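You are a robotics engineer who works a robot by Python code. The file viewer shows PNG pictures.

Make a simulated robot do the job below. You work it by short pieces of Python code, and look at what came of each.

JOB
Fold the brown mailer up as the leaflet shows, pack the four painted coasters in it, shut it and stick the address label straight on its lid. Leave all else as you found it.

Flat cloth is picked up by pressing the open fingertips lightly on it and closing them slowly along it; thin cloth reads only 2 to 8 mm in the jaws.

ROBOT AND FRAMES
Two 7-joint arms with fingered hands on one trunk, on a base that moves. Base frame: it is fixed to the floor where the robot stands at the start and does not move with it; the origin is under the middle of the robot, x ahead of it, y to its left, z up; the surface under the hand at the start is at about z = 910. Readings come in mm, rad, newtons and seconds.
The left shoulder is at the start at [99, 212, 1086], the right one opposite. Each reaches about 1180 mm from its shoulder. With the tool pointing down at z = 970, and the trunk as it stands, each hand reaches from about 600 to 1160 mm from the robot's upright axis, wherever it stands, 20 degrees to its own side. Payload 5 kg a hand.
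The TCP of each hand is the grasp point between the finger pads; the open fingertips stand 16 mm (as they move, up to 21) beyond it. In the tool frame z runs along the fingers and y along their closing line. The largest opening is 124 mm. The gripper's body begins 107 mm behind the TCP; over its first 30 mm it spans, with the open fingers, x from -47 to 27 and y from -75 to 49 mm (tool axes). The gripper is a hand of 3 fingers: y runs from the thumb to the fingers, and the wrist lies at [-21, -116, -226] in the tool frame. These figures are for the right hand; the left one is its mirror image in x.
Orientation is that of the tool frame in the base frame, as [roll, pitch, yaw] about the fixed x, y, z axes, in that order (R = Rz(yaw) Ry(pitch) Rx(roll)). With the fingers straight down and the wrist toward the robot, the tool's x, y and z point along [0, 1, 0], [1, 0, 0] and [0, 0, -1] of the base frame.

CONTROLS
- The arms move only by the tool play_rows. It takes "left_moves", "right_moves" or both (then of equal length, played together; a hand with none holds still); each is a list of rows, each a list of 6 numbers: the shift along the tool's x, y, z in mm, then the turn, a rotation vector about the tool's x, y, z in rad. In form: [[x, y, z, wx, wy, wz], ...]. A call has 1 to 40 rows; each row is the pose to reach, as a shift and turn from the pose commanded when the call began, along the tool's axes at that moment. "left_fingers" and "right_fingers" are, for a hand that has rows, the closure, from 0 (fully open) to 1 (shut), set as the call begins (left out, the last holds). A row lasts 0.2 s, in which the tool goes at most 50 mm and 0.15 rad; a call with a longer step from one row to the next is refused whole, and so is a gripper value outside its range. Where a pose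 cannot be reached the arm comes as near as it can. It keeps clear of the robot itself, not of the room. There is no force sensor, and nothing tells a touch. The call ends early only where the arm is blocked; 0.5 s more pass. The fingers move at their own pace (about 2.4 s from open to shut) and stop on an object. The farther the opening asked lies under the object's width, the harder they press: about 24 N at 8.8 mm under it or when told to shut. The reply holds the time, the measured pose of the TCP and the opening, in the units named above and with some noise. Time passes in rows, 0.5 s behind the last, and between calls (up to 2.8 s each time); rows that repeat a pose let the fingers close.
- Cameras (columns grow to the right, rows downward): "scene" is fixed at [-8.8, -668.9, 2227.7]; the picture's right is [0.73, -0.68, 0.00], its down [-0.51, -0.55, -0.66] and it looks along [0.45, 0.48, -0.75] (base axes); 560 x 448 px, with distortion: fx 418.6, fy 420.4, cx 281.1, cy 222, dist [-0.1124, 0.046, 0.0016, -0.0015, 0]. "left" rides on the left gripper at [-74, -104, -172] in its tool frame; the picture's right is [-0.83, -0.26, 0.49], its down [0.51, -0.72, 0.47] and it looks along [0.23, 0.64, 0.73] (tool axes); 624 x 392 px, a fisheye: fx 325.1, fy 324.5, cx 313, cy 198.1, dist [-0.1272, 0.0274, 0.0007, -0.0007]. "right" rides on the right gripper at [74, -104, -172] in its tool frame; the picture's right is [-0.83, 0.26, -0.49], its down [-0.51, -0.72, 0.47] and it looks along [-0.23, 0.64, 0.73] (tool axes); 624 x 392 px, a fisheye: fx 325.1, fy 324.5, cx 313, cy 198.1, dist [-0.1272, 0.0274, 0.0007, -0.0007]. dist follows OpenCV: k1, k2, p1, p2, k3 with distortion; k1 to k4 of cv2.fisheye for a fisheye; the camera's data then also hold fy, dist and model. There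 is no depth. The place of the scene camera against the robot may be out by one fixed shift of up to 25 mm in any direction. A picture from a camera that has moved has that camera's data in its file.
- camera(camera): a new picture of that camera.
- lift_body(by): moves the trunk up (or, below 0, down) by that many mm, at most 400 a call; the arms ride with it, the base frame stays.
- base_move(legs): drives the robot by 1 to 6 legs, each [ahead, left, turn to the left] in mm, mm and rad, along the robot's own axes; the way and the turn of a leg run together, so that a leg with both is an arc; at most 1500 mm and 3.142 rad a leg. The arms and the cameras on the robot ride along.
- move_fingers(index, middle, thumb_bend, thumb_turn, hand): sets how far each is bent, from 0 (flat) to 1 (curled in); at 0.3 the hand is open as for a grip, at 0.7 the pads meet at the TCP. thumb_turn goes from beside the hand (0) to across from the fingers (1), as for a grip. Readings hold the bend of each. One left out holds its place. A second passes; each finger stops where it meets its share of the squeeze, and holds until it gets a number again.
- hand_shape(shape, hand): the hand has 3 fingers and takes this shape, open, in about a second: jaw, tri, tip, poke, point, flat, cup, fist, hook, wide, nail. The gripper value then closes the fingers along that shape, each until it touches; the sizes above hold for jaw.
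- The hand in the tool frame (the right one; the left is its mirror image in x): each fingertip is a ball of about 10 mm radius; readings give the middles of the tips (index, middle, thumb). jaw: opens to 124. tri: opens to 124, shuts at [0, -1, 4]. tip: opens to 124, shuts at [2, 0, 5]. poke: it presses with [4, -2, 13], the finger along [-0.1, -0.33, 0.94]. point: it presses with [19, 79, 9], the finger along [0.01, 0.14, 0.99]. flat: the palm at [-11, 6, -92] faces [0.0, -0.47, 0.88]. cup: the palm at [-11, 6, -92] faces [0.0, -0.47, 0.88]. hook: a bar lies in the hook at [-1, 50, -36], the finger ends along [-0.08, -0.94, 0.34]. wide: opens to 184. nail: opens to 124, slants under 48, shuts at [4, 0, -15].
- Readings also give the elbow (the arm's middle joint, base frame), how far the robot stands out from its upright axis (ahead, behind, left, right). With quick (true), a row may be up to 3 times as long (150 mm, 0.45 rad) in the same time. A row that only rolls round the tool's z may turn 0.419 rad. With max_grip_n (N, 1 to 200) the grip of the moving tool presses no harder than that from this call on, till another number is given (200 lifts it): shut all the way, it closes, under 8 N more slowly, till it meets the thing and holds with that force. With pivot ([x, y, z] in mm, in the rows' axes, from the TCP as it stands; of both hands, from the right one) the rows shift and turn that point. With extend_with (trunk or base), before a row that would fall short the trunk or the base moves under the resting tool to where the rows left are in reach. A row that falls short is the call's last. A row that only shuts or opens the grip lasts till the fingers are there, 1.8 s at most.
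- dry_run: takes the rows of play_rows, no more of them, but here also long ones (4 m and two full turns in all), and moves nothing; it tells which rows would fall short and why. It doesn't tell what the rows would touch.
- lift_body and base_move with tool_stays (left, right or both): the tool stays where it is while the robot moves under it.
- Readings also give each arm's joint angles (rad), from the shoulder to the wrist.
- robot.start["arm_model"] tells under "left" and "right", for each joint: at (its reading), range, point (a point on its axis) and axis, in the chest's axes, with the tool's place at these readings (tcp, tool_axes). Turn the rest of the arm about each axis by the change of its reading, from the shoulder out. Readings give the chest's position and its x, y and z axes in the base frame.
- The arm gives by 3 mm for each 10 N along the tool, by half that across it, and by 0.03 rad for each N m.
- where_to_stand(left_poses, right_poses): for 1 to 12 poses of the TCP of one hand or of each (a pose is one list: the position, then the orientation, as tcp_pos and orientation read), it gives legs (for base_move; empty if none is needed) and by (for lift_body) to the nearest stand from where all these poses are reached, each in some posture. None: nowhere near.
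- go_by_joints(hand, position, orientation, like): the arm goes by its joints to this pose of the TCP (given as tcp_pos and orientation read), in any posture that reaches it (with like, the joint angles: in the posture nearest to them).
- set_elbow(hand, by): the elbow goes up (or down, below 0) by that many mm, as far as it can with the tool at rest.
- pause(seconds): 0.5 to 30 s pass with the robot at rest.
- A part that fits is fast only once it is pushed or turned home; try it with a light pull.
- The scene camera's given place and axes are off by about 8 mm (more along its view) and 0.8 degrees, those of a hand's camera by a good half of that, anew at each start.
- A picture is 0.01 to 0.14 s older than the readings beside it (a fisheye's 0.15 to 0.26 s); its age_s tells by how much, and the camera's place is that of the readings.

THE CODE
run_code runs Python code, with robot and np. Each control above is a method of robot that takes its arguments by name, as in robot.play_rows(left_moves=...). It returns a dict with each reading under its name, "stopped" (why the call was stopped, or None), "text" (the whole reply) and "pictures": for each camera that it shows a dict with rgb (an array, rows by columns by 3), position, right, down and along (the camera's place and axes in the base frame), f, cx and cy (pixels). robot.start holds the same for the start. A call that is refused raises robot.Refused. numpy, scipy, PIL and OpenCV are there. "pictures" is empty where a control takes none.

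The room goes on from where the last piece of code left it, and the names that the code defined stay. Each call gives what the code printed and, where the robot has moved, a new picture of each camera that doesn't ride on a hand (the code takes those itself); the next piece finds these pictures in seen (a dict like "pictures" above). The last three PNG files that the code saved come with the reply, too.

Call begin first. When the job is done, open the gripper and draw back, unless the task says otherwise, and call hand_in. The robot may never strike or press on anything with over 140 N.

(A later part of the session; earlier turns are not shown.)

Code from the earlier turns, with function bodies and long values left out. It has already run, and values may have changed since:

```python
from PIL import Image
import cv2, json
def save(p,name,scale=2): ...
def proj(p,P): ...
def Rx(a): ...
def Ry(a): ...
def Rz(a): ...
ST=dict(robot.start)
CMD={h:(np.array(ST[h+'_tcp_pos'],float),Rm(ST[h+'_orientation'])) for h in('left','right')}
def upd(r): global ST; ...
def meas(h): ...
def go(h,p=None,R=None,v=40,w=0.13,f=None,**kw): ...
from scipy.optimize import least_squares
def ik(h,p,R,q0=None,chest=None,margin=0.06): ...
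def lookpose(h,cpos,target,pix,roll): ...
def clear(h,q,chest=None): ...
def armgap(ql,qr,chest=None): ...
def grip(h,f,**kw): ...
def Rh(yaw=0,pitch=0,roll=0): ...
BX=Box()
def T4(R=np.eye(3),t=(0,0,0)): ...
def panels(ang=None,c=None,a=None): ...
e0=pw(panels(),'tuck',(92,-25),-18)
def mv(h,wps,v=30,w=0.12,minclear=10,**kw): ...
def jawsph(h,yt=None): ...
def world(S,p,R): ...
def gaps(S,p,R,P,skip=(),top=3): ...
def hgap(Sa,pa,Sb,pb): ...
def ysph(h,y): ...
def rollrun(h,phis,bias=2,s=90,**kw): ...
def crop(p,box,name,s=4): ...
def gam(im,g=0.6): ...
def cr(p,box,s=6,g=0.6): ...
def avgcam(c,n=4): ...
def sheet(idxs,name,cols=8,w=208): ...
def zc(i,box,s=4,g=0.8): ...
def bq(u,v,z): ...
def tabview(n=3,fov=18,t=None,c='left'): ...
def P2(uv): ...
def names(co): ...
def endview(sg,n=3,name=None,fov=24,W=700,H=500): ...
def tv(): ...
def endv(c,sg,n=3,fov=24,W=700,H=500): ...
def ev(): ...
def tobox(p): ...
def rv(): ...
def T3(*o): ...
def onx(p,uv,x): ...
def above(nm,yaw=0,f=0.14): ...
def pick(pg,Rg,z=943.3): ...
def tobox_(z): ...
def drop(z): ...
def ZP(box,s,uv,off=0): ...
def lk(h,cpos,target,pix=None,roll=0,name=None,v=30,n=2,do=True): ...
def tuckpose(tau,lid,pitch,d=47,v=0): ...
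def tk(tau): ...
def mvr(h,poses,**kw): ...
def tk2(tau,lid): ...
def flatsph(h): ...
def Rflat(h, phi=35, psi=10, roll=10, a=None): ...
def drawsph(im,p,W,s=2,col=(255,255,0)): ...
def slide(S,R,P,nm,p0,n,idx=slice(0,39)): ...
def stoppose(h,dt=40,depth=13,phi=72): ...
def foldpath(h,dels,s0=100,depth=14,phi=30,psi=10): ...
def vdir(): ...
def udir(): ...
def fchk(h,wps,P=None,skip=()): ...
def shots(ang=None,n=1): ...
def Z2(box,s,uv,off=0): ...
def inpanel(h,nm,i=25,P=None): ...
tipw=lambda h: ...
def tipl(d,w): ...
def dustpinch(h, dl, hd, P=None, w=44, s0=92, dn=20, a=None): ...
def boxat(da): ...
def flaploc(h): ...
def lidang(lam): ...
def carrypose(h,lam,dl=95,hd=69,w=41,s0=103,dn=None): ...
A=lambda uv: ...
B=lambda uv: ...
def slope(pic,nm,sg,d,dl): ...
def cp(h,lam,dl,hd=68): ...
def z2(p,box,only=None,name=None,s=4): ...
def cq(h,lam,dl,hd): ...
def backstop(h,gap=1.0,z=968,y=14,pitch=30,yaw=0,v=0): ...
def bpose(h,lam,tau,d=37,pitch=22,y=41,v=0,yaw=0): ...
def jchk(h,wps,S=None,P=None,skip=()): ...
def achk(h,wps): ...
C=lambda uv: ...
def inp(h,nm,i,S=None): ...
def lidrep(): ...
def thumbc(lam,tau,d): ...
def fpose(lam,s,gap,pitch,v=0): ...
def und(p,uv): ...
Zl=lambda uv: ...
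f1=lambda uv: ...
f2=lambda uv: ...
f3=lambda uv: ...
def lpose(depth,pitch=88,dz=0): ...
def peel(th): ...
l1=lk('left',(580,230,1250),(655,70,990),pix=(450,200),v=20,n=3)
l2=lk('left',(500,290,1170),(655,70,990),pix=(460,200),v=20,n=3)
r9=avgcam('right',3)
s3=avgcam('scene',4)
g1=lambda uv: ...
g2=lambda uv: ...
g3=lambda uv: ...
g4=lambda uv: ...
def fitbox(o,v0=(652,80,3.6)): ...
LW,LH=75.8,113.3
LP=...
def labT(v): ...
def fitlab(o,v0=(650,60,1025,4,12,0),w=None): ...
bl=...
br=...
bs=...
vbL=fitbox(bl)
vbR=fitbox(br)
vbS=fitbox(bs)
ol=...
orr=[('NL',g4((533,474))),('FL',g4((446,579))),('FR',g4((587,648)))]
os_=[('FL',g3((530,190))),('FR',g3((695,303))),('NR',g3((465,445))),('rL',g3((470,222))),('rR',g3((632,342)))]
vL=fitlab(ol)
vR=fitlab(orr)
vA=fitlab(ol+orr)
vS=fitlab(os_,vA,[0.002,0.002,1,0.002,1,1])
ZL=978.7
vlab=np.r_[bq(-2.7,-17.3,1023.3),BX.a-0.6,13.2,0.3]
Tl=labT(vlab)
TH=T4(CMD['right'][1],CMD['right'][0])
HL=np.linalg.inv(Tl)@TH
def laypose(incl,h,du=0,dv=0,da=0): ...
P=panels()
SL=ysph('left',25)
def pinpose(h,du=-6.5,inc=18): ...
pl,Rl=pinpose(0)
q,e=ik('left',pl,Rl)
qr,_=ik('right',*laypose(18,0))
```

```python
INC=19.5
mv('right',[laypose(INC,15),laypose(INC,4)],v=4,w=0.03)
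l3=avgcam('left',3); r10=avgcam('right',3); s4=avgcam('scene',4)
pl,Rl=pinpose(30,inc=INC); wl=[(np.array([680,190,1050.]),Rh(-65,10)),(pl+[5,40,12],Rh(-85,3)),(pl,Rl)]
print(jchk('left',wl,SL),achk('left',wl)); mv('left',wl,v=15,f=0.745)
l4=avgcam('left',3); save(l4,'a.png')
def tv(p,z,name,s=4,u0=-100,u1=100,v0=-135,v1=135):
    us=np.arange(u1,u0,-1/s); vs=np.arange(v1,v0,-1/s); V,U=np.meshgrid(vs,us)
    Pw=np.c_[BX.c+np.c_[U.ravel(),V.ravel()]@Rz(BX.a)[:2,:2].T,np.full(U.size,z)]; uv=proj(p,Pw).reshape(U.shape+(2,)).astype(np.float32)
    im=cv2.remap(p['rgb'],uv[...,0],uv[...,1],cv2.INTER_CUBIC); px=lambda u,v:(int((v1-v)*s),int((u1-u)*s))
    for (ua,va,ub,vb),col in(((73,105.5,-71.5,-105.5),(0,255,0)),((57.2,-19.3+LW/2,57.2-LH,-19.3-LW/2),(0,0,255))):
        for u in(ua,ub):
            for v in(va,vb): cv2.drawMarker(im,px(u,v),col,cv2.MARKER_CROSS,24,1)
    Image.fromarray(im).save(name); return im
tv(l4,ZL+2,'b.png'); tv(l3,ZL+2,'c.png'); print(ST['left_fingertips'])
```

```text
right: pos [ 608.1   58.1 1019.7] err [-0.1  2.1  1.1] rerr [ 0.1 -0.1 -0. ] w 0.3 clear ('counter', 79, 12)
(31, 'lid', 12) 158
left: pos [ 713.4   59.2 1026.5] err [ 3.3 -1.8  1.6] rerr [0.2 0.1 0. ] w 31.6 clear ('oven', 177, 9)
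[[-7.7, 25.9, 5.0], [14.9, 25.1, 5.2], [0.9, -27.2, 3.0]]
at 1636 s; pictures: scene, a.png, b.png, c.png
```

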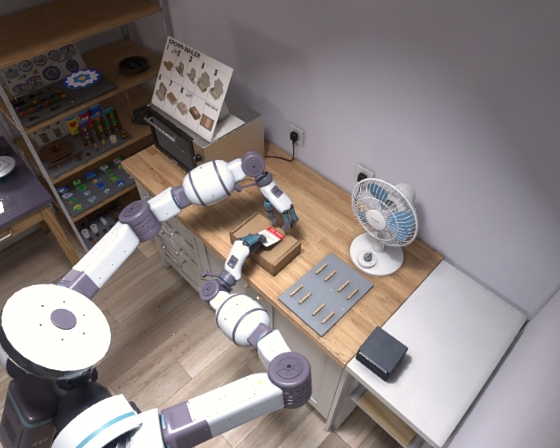

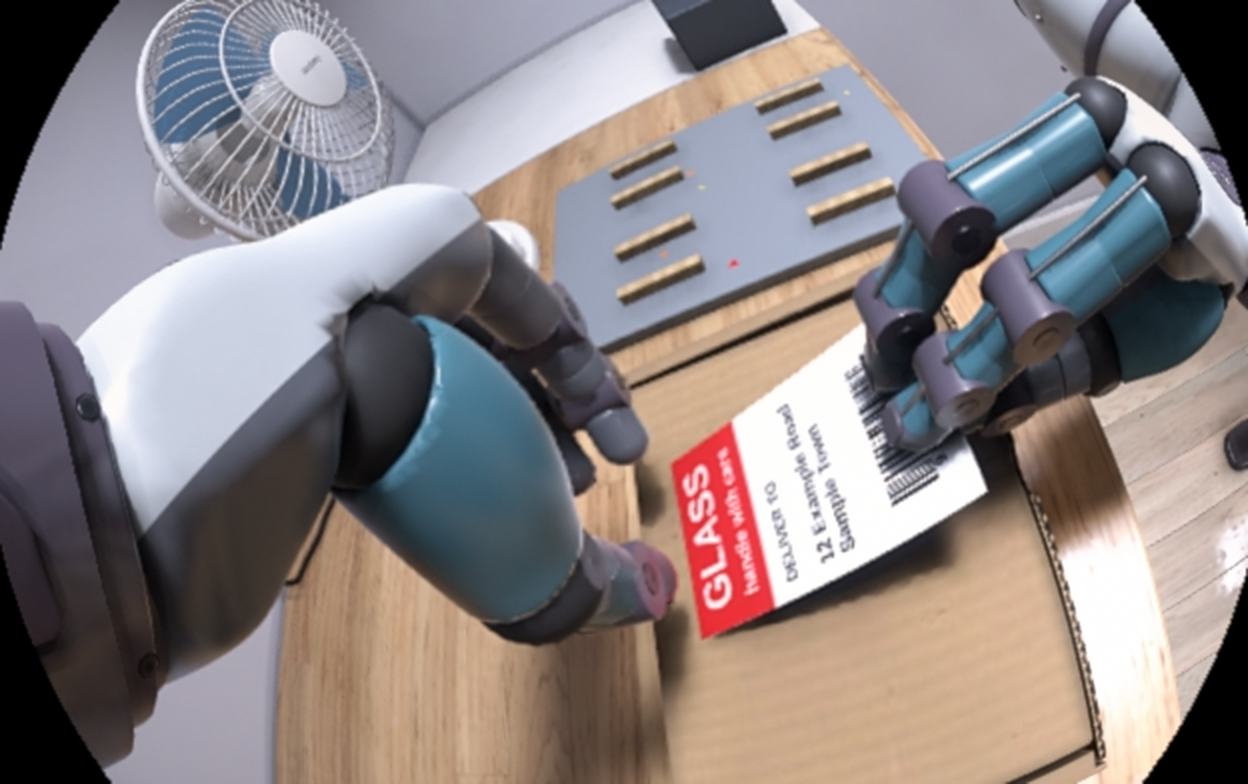

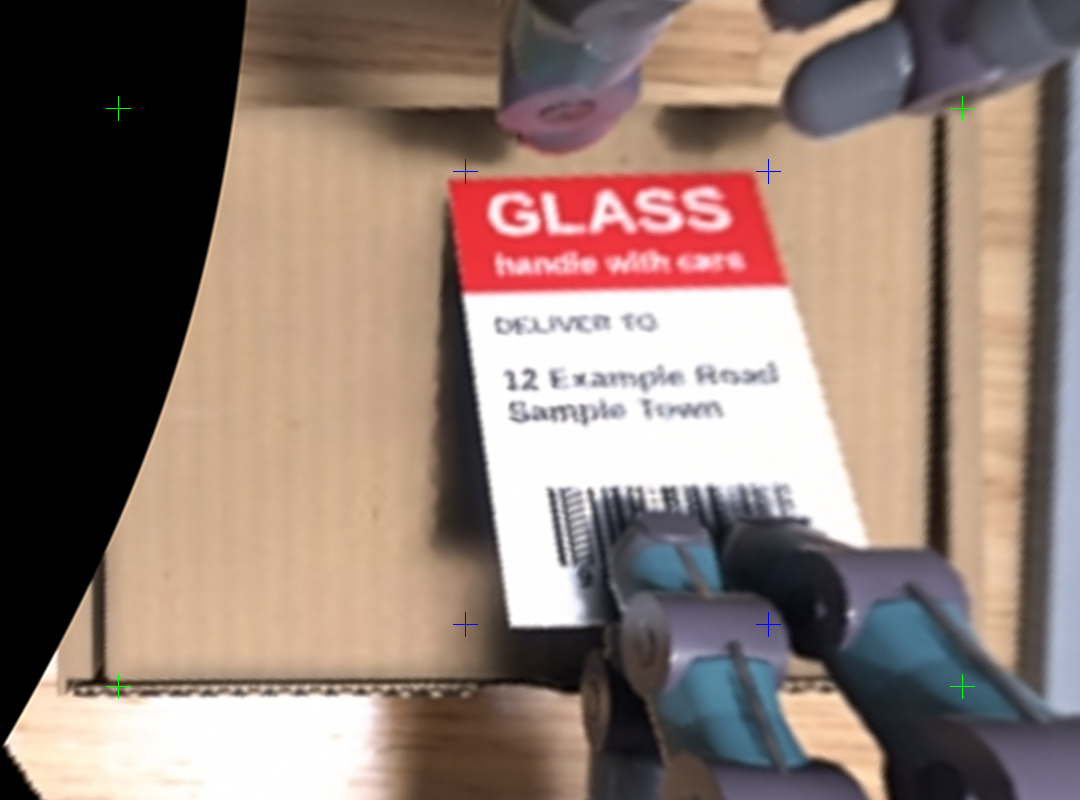

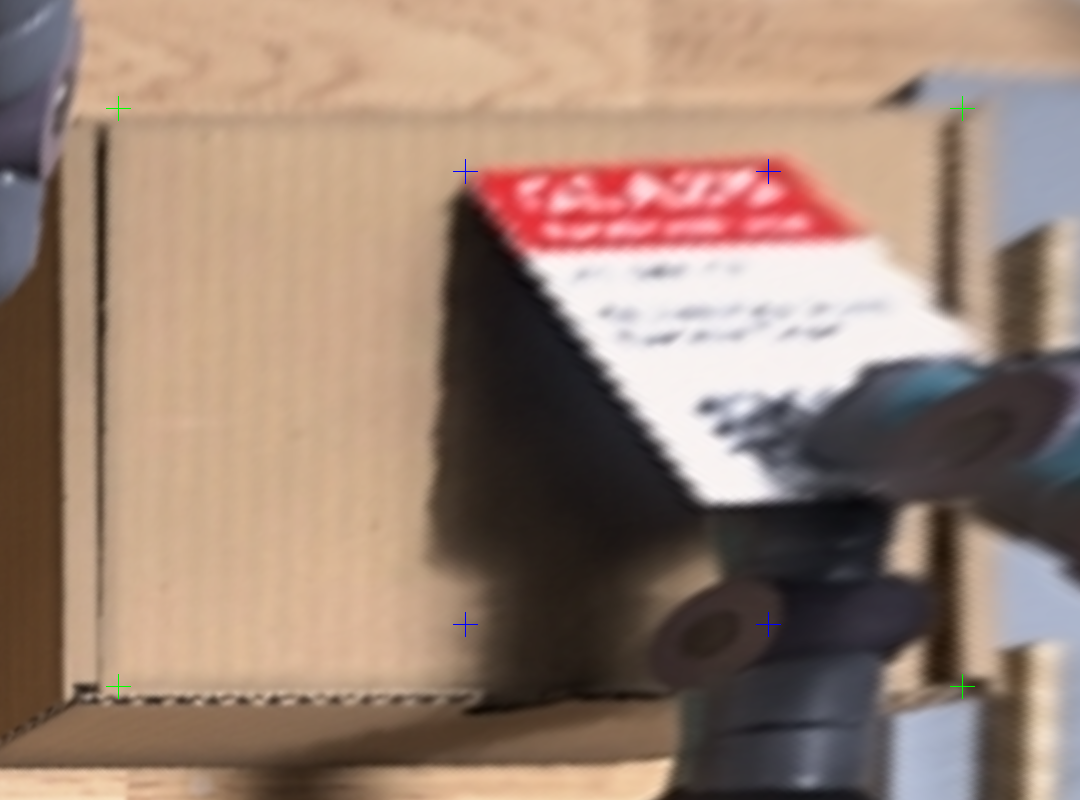

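```python
mv('right',[laypose(INC,4,du=0.5,da=-1.3)],v=1,w=0.005,quiet=True)
mv('right',[laypose(INC,-1.0,du=0.5,da=-1.3)],v=1,w=0.005)
l5=avgcam('left',4); tv(l5,ZL+1,'b.png'); Image.fromarray(zc(l5,(300,150,560,392),4,0.8)).save('a.png')
r11=avgcam('right',3); Image.fromarray(np.hstack([zc(x,(180,200,360,360),3,0.7) for x in (r10,r11)])).save('c.png')
```

```text
right: pos [ 608.6   59.6 1015. ] err [-0.   1.3  1.4] rerr [ 0.1 -0.   0.5] w 0.3 clear ('counter', 76, 12)
at 1639 s; pictures: scene, b.png, a.png, c.png
```

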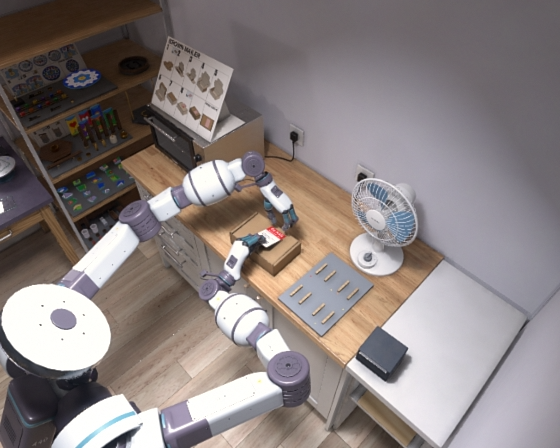

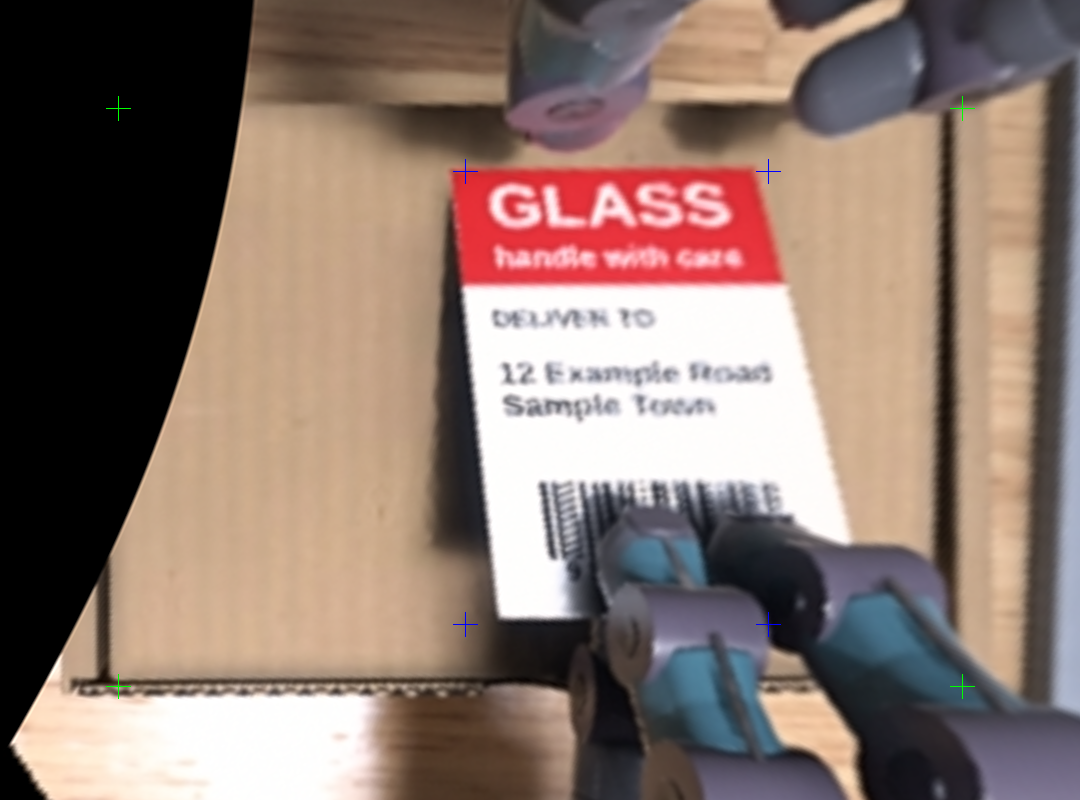

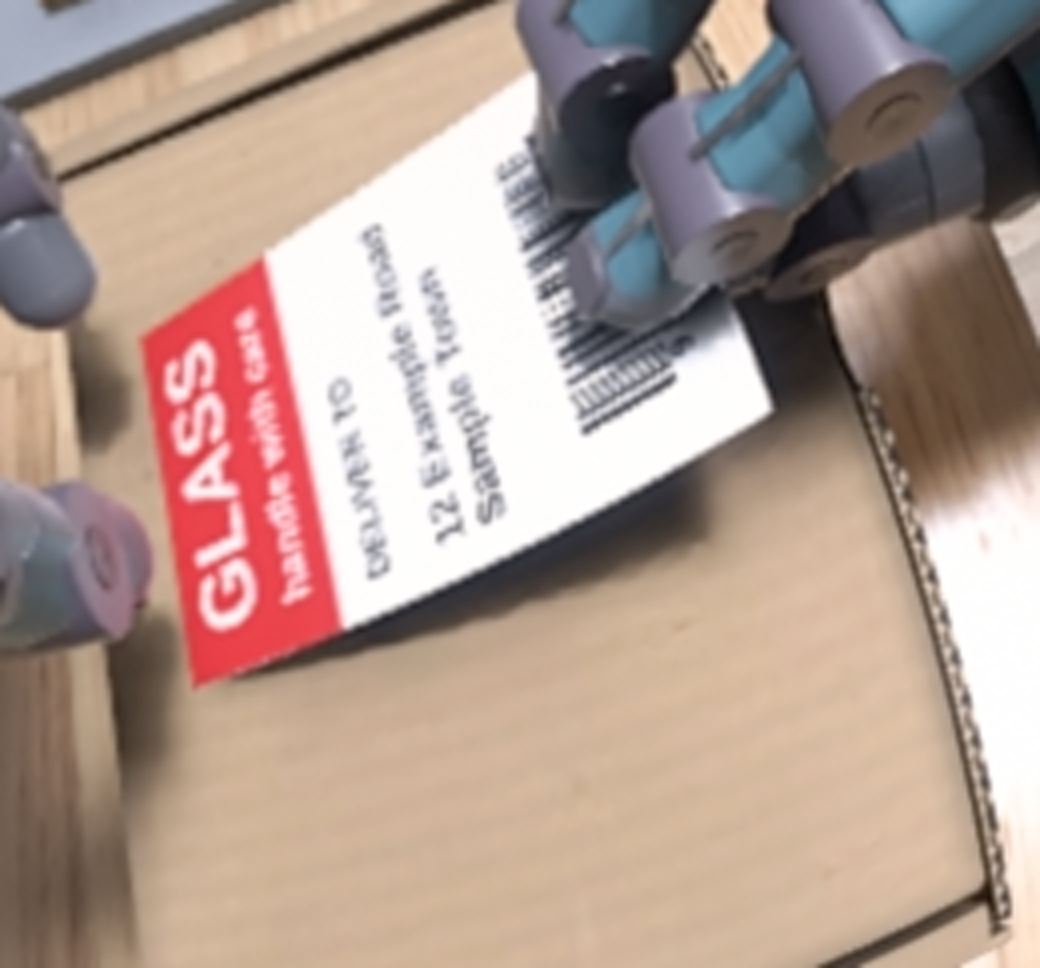

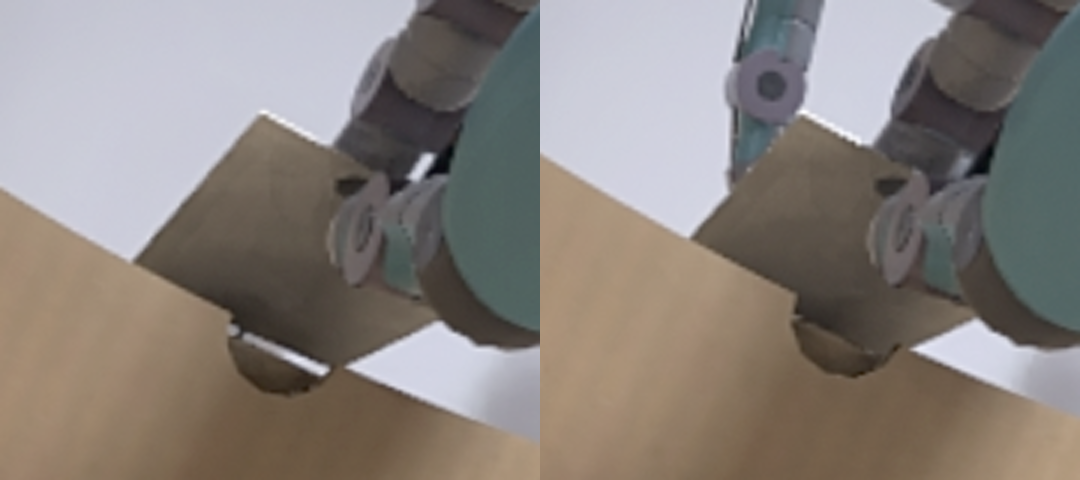

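```python
mv('right',[laypose(INC,-2.8,du=0.3,da=-1.3)],v=1,w=0.005)
SLm=jawsph('left'); mid=lambda: world(SLm,*meas('left'))[[12,38],:3].mean(0)
def leftto(u,v,z,n=2,vv=4):
    for i in range(n):
        p,R=CMD['left']; d=bq(u,v,z)-mid()
        if i>0 and np.linalg.norm(d)<1.0: break
        go('left',p+d*(1 if i==0 else 0.8),R,v=vv,quiet=True)
    print('left mid',tobox(mid()).round(1),[tobox(x).round(1) for x in world(SLm,*meas('left'))[[12,25,38],:3]],(meas('left')[0]-CMD['left'][0]).round(1))
leftto(53.5,-16,998,n=3)
l6=avgcam('left',2); Image.fromarray(zc(l6,(270,170,450,350),5,0.8)).save('a.png'); s5=avgcam('scene',4); Image.fromarray(zc(s5,(245,205,305,260),15,0.85)).save('b.png')
```

```text
right: pos [ 608.8   59.  1013.1] err [0.4 0.7 1.3] rerr [ 0.1 -0.1  0.5] w 0.3 clear ('counter', 75, 12)
left mid [ 53.1 -14.7 999.2] [array([ 53.2, -41.7, 999.2]), array([ 77. , -36.7, 999.5]), array([ 52.9,  12.2, 999.3])] [1.6 0.8 4.5]
at 1642 s; pictures: scene, a.png, b.png
```

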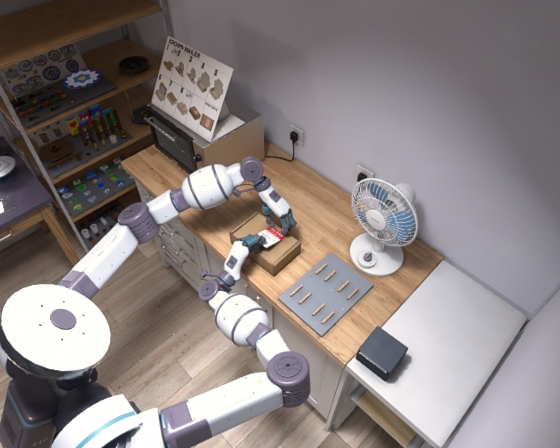

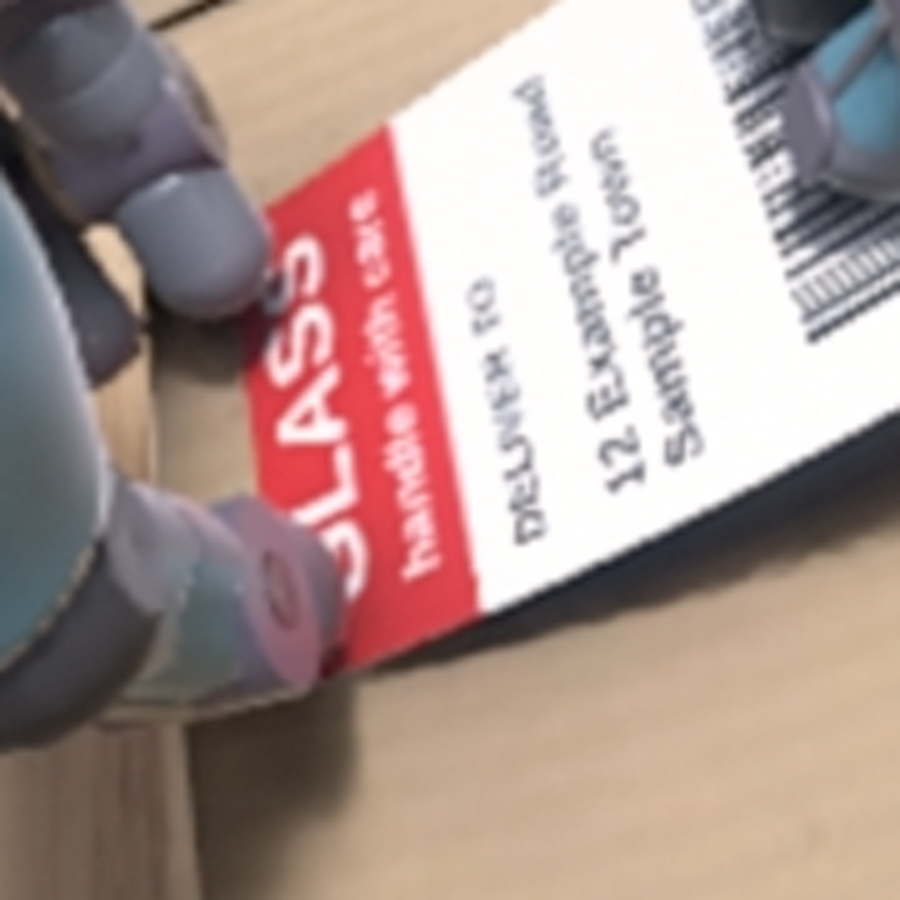

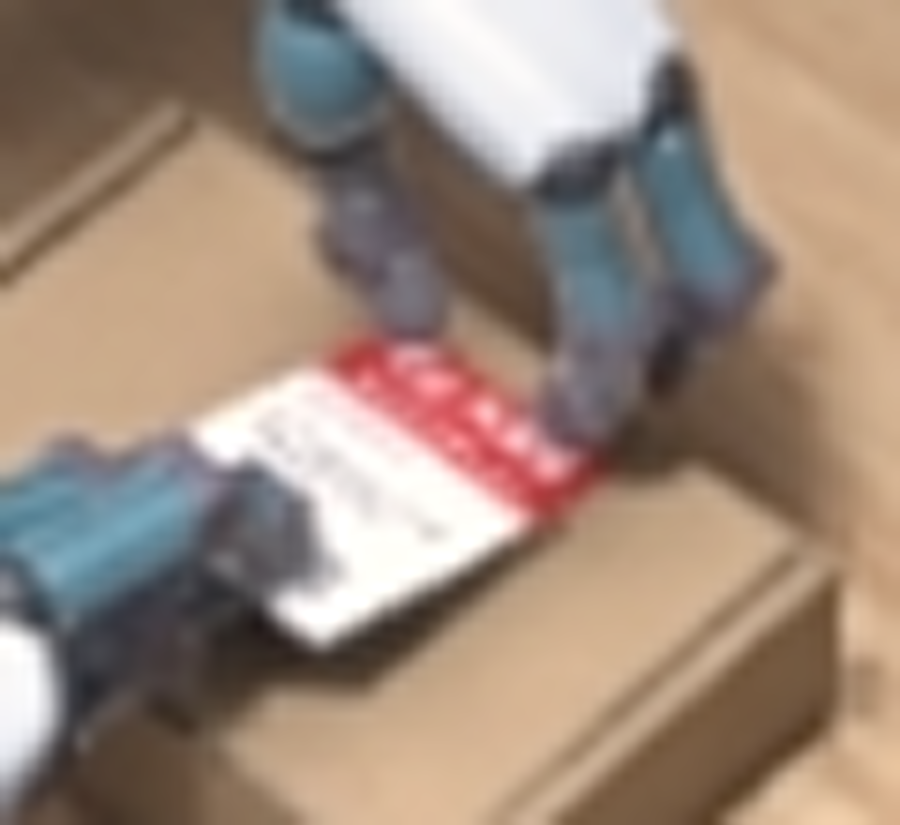

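```python
def zavg(h,n=3):
    z=[]
    for i in range(n): upd(robot.pause(seconds=0.5)); z.append(meas(h)[0])
    return np.mean(z,0)
pl,Rl=CMD['left']; off=mid()[2]-meas('left')[0][2]; ims=[]
for dz in (2,4,6,8,10):
    go('left',pl-[0,0,dz]+udir()*0,Rl,v=1,quiet=True); m=zavg('left',2); print(dz,(m-CMD['left'][0]).round(1),round(m[2]+off,1),ST['left_fingertips'])
    ims.append(zc(avgcam('left',1),(290,190,400,330),3,0.8))
    if m[2]+off<991.2: break
Image.fromarray(np.hstack(ims)).save('a.png')
```

```text
2 [0.8 0.9 7.1] 999.9 [[-7.7, 25.9, 5.0], [14.9, 25.1, 5.2], [0.2, -26.8, 4.7]]
4 [1.  0.8 8.6] 999.3 [[-7.7, 25.9, 5.0], [14.9, 25.1, 5.2], [-0.1, -27.0, 2.7]]
6 [ 1.   1.2 10. ] 998.7 [[-7.7, 25.9, 5.0], [14.9, 25.1, 5.2], [0.3, -26.2, 3.0]]
8 [ 1.6  0.7 11.7] 998.5 [[-7.7, 25.9, 5.0], [14.9, 25.1, 5.2], [-0.3, -26.7, 4.5]]
10 [ 1.7  1.1 13.4] 998.2 [[-7.7, 25.9, 5.0], [14.9, 25.1, 5.2], [-0.3, -27.2, 3.3]]
at 1651 s; pictures: scene, a.png
```

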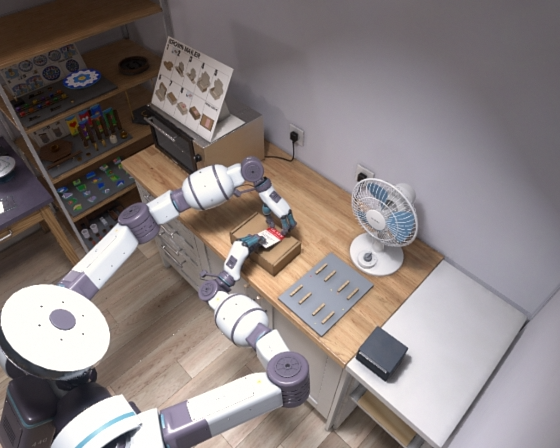

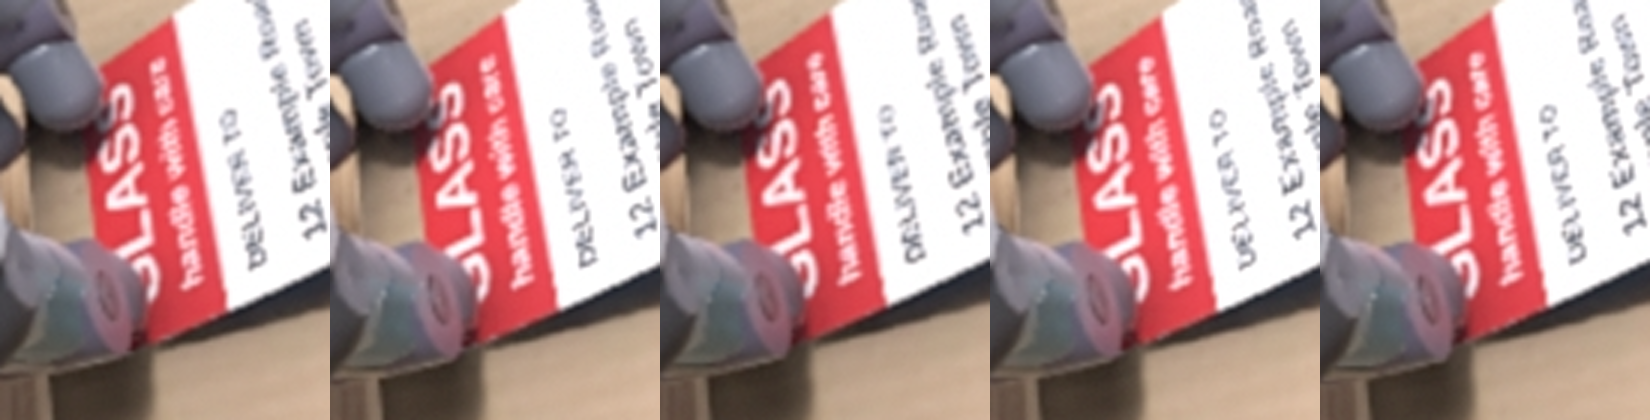

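```python
go('left',pl-[0,0,3],Rl,v=2,quiet=True); print((zavg('left',2)-CMD['left'][0]).round(1))
l7=avgcam('left',2)
grip('right',0.9,max_grip_n=12)
l8=avgcam('left',2); r12=avgcam('right',2)
Image.fromarray(np.hstack([zc(x,(290,140,530,350),3,0.8) for x in (l7,l8)])).save('a.png'); Image.fromarray(zc(r12,(180,200,360,360),5,0.7)).save('b.png'); print((zavg('left',2)-CMD['left'][0]).round(1))
```

```text
[ 1.5 -1.2  7.4]
right grip 0.9 [0.66, 0.66, 0.64, 1.0] [[9.0, 17.1, 5.7], [-15.6, 16.1, 5.1], [0.6, -18.9, 3.2]] 14.0
[ 1.5 -0.1  6.4]
at 1656 s; pictures: scene, a.png, b.png
```

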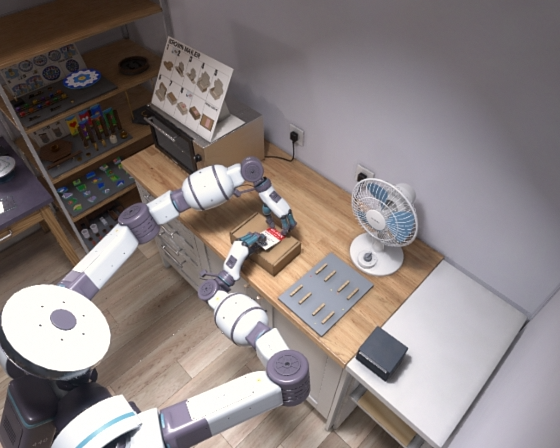

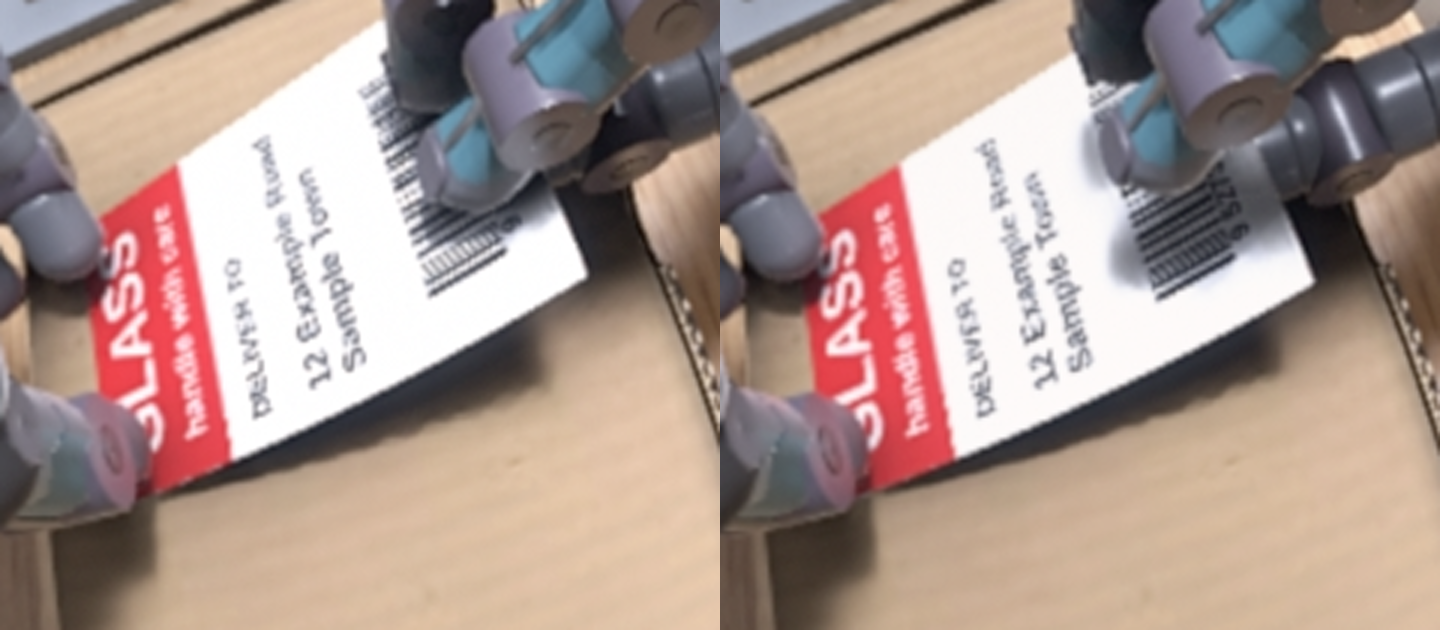

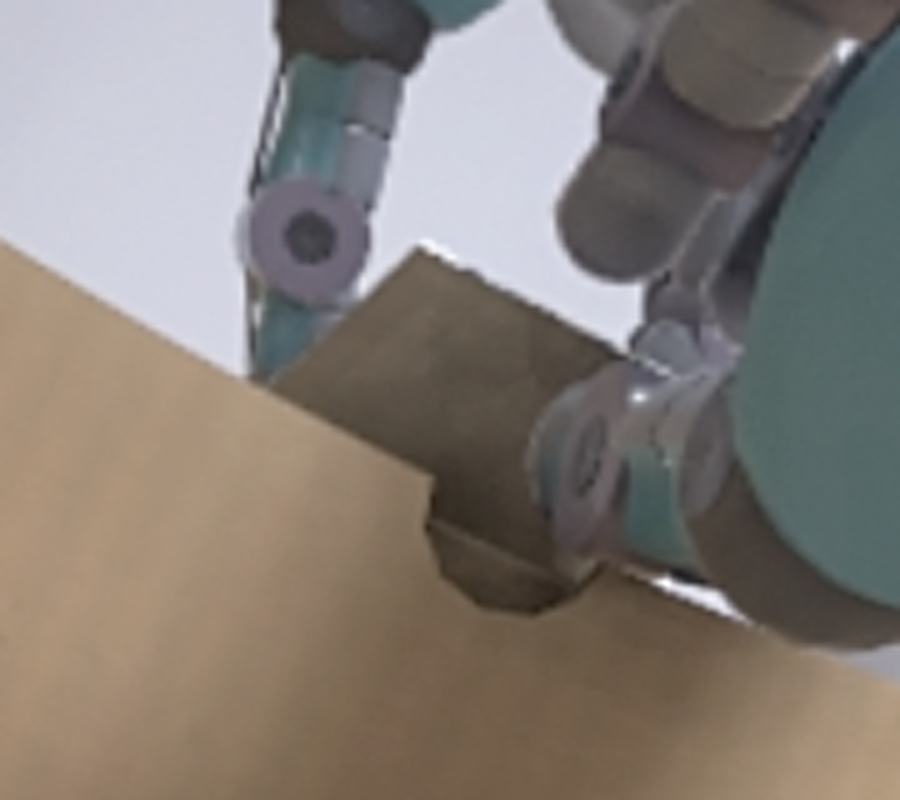

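```python
p,R=CMD['right']; print(gaps(jawsph('right'),*meas('right'),panels()))
mv('right',[(p+[0,0,3.5],R),(p-udir()*28+[0,0,4.5],R)],v=1.5,quiet=True)
mv('right',[(p-udir()*70+[0,0,15],R)],v=8)
print((zavg('left',2)-CMD['left'][0]).round(1))
l9=avgcam('left',3); tv(l9,980.5,'b.png'); save(l9,'a.png')
```

```text
[(2, 'lid', 34), (2, 'tuck', 34), (3, 'front', 34)]
right: pos [ 537.9   54.5 1026.3] err [-0.7  0.7 -0.5] rerr [0.1 0.  0.1] w 11.2 clear ('counter', 118, 15)
[ 2.  -0.9  2.1]
at 1664 s; pictures: scene, b.png, a.png
```

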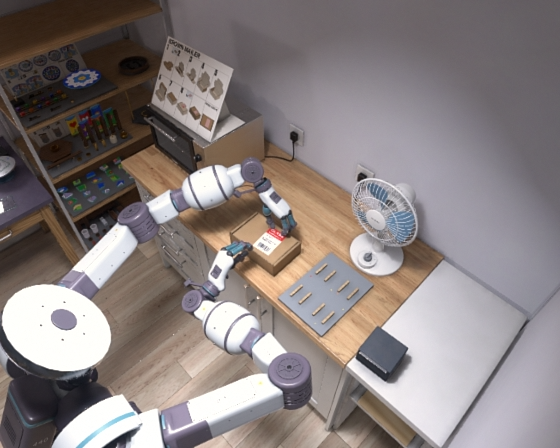

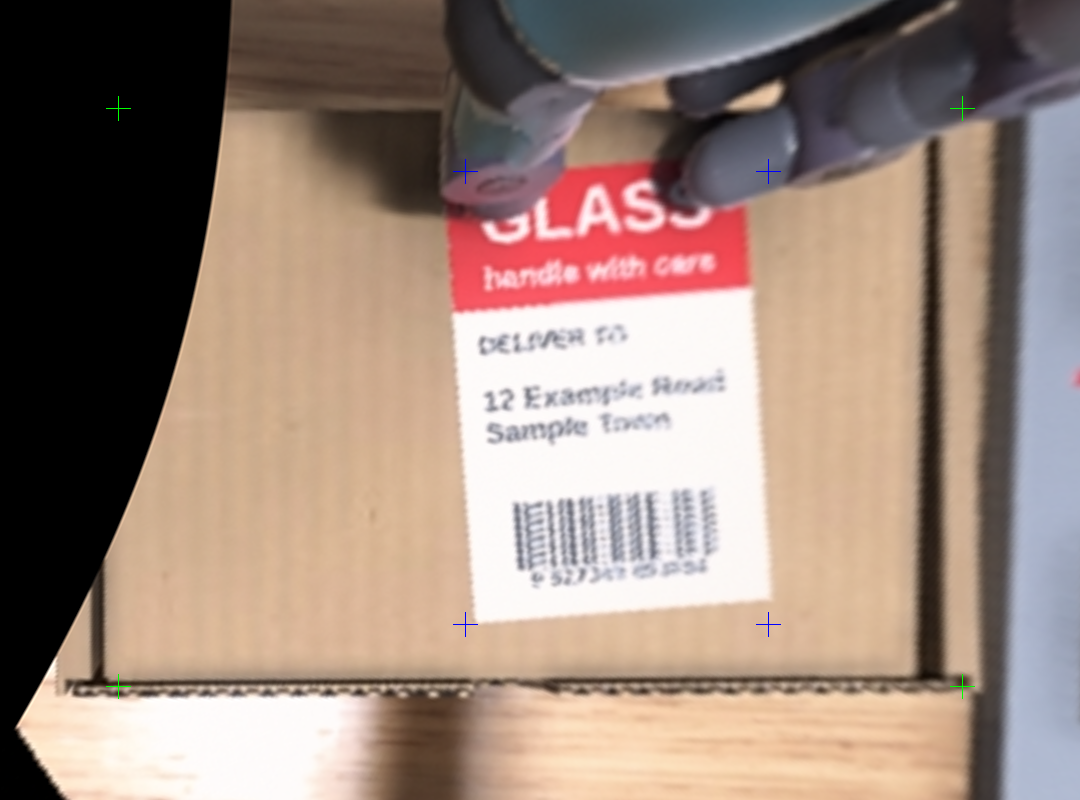

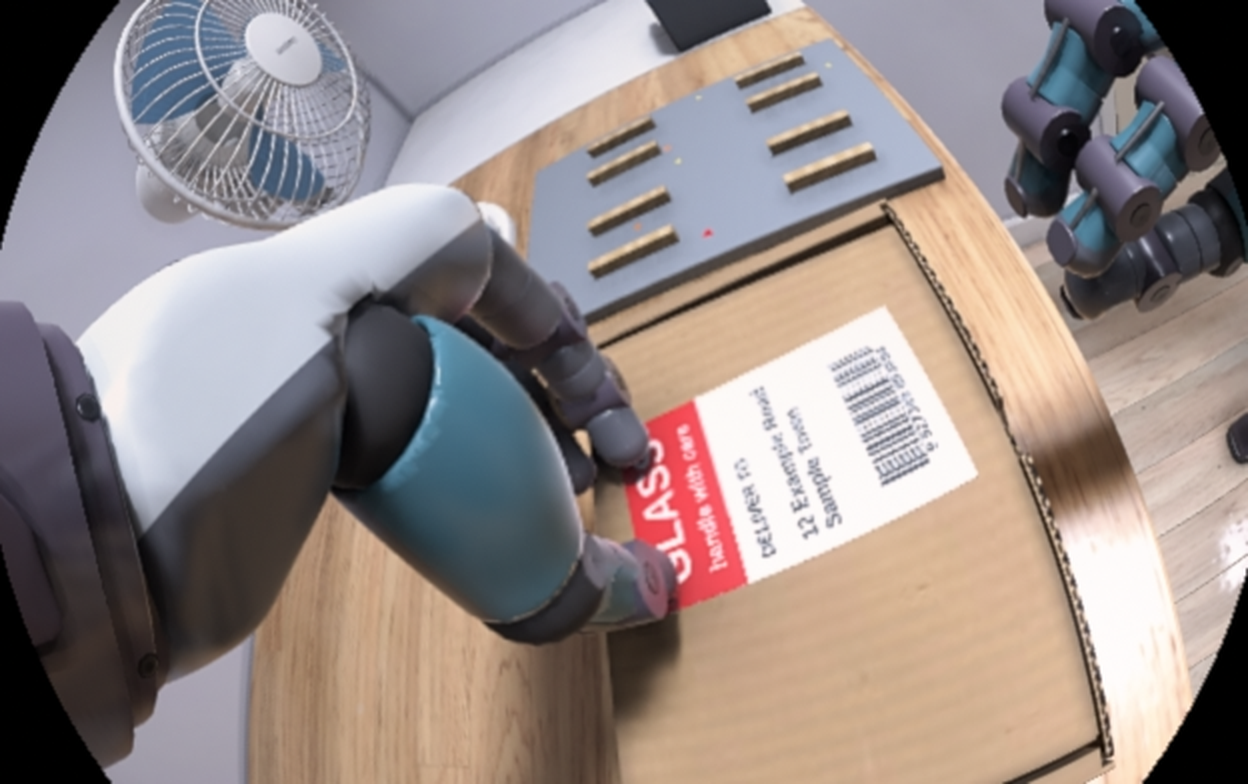

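```python
print([tobox(x).round(1) for x in world(jawsph('left'),*meas('left'))[[12,25,38],:3]])
p,R=CMD['left']; go('left',p+[0,0,8],R,v=2,quiet=True); go('left',p+[0,0,30],R,v=8,quiet=True)
mv('right',[(np.array([500,-40,1070.]),Rh(10,55))],v=20,quiet=True)
for cp_,px in [((520,-110,1180),(170,200)),((560,-140,1160),(160,200))]:
    P_,R_=lookpose('right',np.array(cp_,float),bq(0,-20,980),px,0); q,e=ik('right',P_,R_); print(P_.round(),round(e,1),clear('right',q),armgap(np.array(ST['left_joint angles']),q),gaps(jawsph('right'),P_,R_,panels()))
r13=lk('right',(520,-110,1180),bq(0,-20,980),pix=(170,200),v=20,n=3); save(r13,'a.png'); tv(r13,980.5,'b.png')
l10=avgcam('left',3); tv(l10,980.5,'c.png')
```

```text
[array([ 53.4, -43.4, 993.8]), array([ 77.2, -38.5, 994.1]), array([ 53.5,   9.1, 993.9])]
[ 638.  -86. 1004.] 0.0 ('coasters', 123, 15) 185 [(32, 'rR', 12), (32, 'sR', 12), (37, 'iR', 12)]
[675. -86. 988.] 0.0 ('holder', 102, 8) 185 [(24, 'rR', 12), (24, 'sR', 12), (29, 'eBR', 12)]
look right [ 638.  -86. 1004.] z [ 0.03  0.43 -0.9 ] ik 0.0 [ 2.23  0.76 -1.46  1.68  1.32 -0.91  0.99] ('coasters', 123, 15) [(32, 'rR', 12), (32, 'sR', 12), (37, 'iR', 12)]
at 1670 s; pictures: scene, a.png, b.png, c.png
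```

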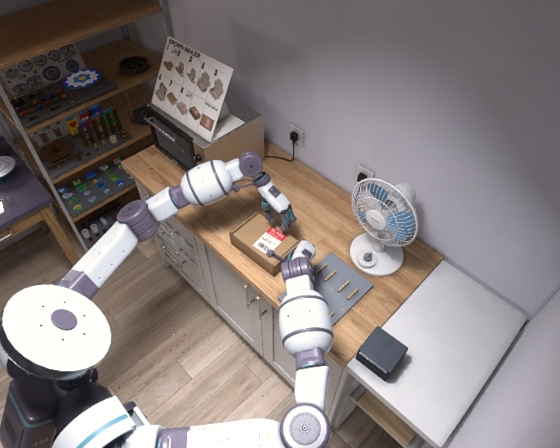

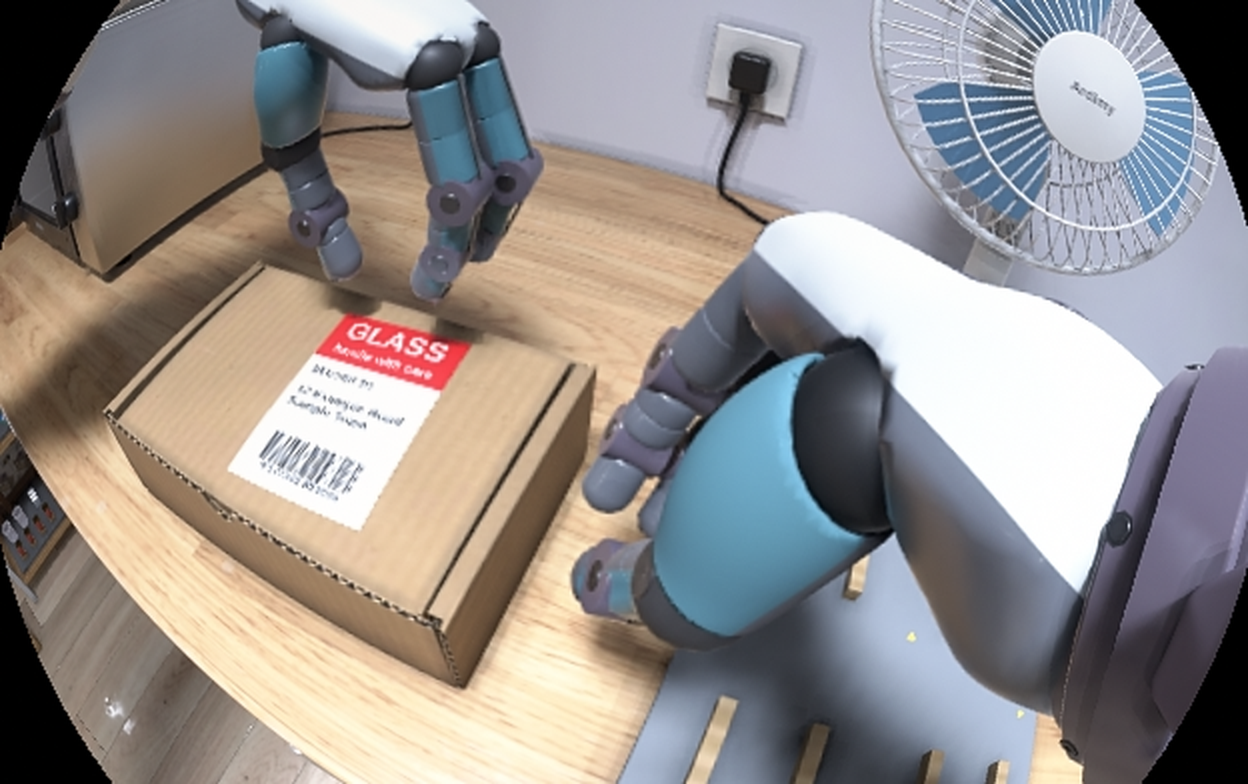

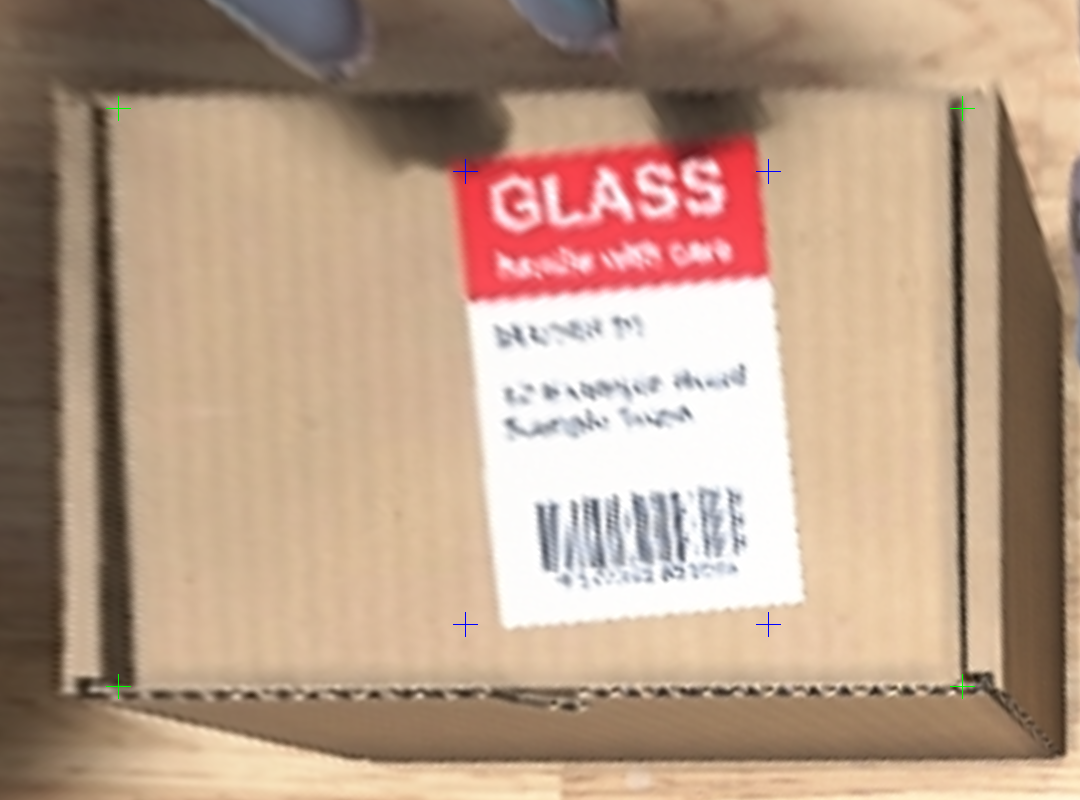

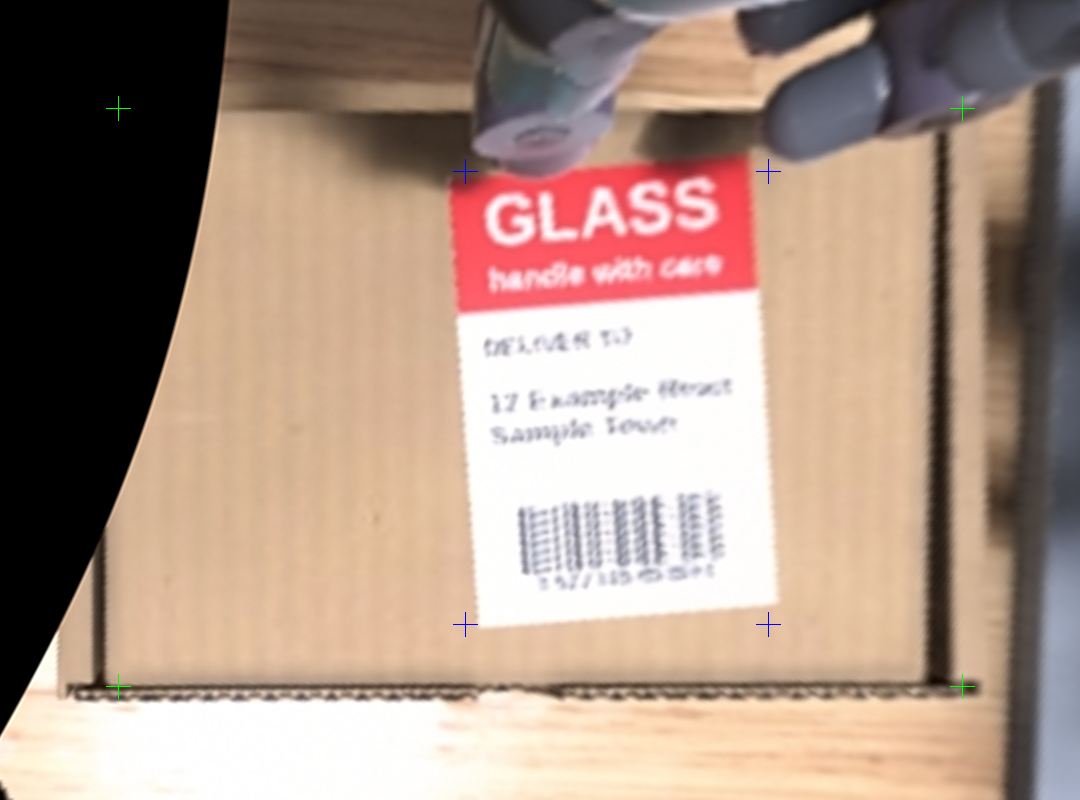

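```python
grip('left',0.5); SLm=jawsph('left'); Rn=Rh(BX.a-90,-12)
def npose(u,v,z): return bq(u,v,z)-Rn@SLm[12,:3],Rn
wl=[npose(-20,-68,1022),npose(-41,-73,1003)]
print(jchk('left',wl),achk('left',wl),[hgap(SLm,w_,jawsph('right'),meas('right')) for w_ in wl],[tobox(x).round(1) for x in world(SLm,*wl[1])[[12,25,38],:3]])
mv('left',wl,v=8,w=0.05)
idx=lambda m=None: tobox((meas('left')[0] if m is None else m)+meas('left')[1]@SLm[12,:3])
for z in (999,996,994,992.5,991,989.5,988,986.5):
    go('left',*npose(-41,-73,z),v=1.5,quiet=True); m=zavg('left',3); e=m-CMD['left'][0]; print(z,e.round(1),idx(m).round(1))
    if z==999: e0=e[2]
    if e[2]-e0>1.6: break
r14=avgcam('right',2); l11=avgcam('left',2); Image.fromarray(zc(r14,(90,130,300,330),5,0.8)).save('a.png'); Image.fromarray(zc(l11,(230,150,430,350),5,0.8)).save('b.png')
```

```text
left grip 0.5 [0.5, 0.5, 0.53, 1.0] [[-8.1, 41.5, 5.4], [14.7, 40.6, 5.3], [1.3, -40.8, 2.3]] 59.3
(13, 'lid', 12) 108 [49, 40] [array([ -41.,  -73., 1003.]), array([ -16.5,  -72.1, 1003.1]), array([ -32. ,    7. , 1022.5])]
left: pos [ 621.5   40.5 1016.6] err [ 1.  -0.5  0.6] rerr [ 0.1  0.1 -0.1] w 59.8 clear ('counter', 193, 15)
999 [ 0.3 -0.2  0.8] [-40.8 -73.2 999.8]
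996 [ 1.4  0.5 -0.9] [-39.7 -72.5 995.2]
994 [ 2.1 -0.8  0.2] [-39.1 -73.9 994.3]
992.5 [ 0.5  0.8 -0.2] [-40.5 -72.2 992.4]
991 [ 1.4  0.9 -0.4] [-39.7 -72.2 990.6]
989.5 [ 1.6  1.5 -0.2] [-39.5 -71.6 989.4]
988 [1.2 0.8 0.9] [-39.8 -72.3 989. ]
986.5 [1.1 1.3 2. ] [-39.9 -71.9 988.9]
at 1691 s; pictures: scene, a.png, b.png
```

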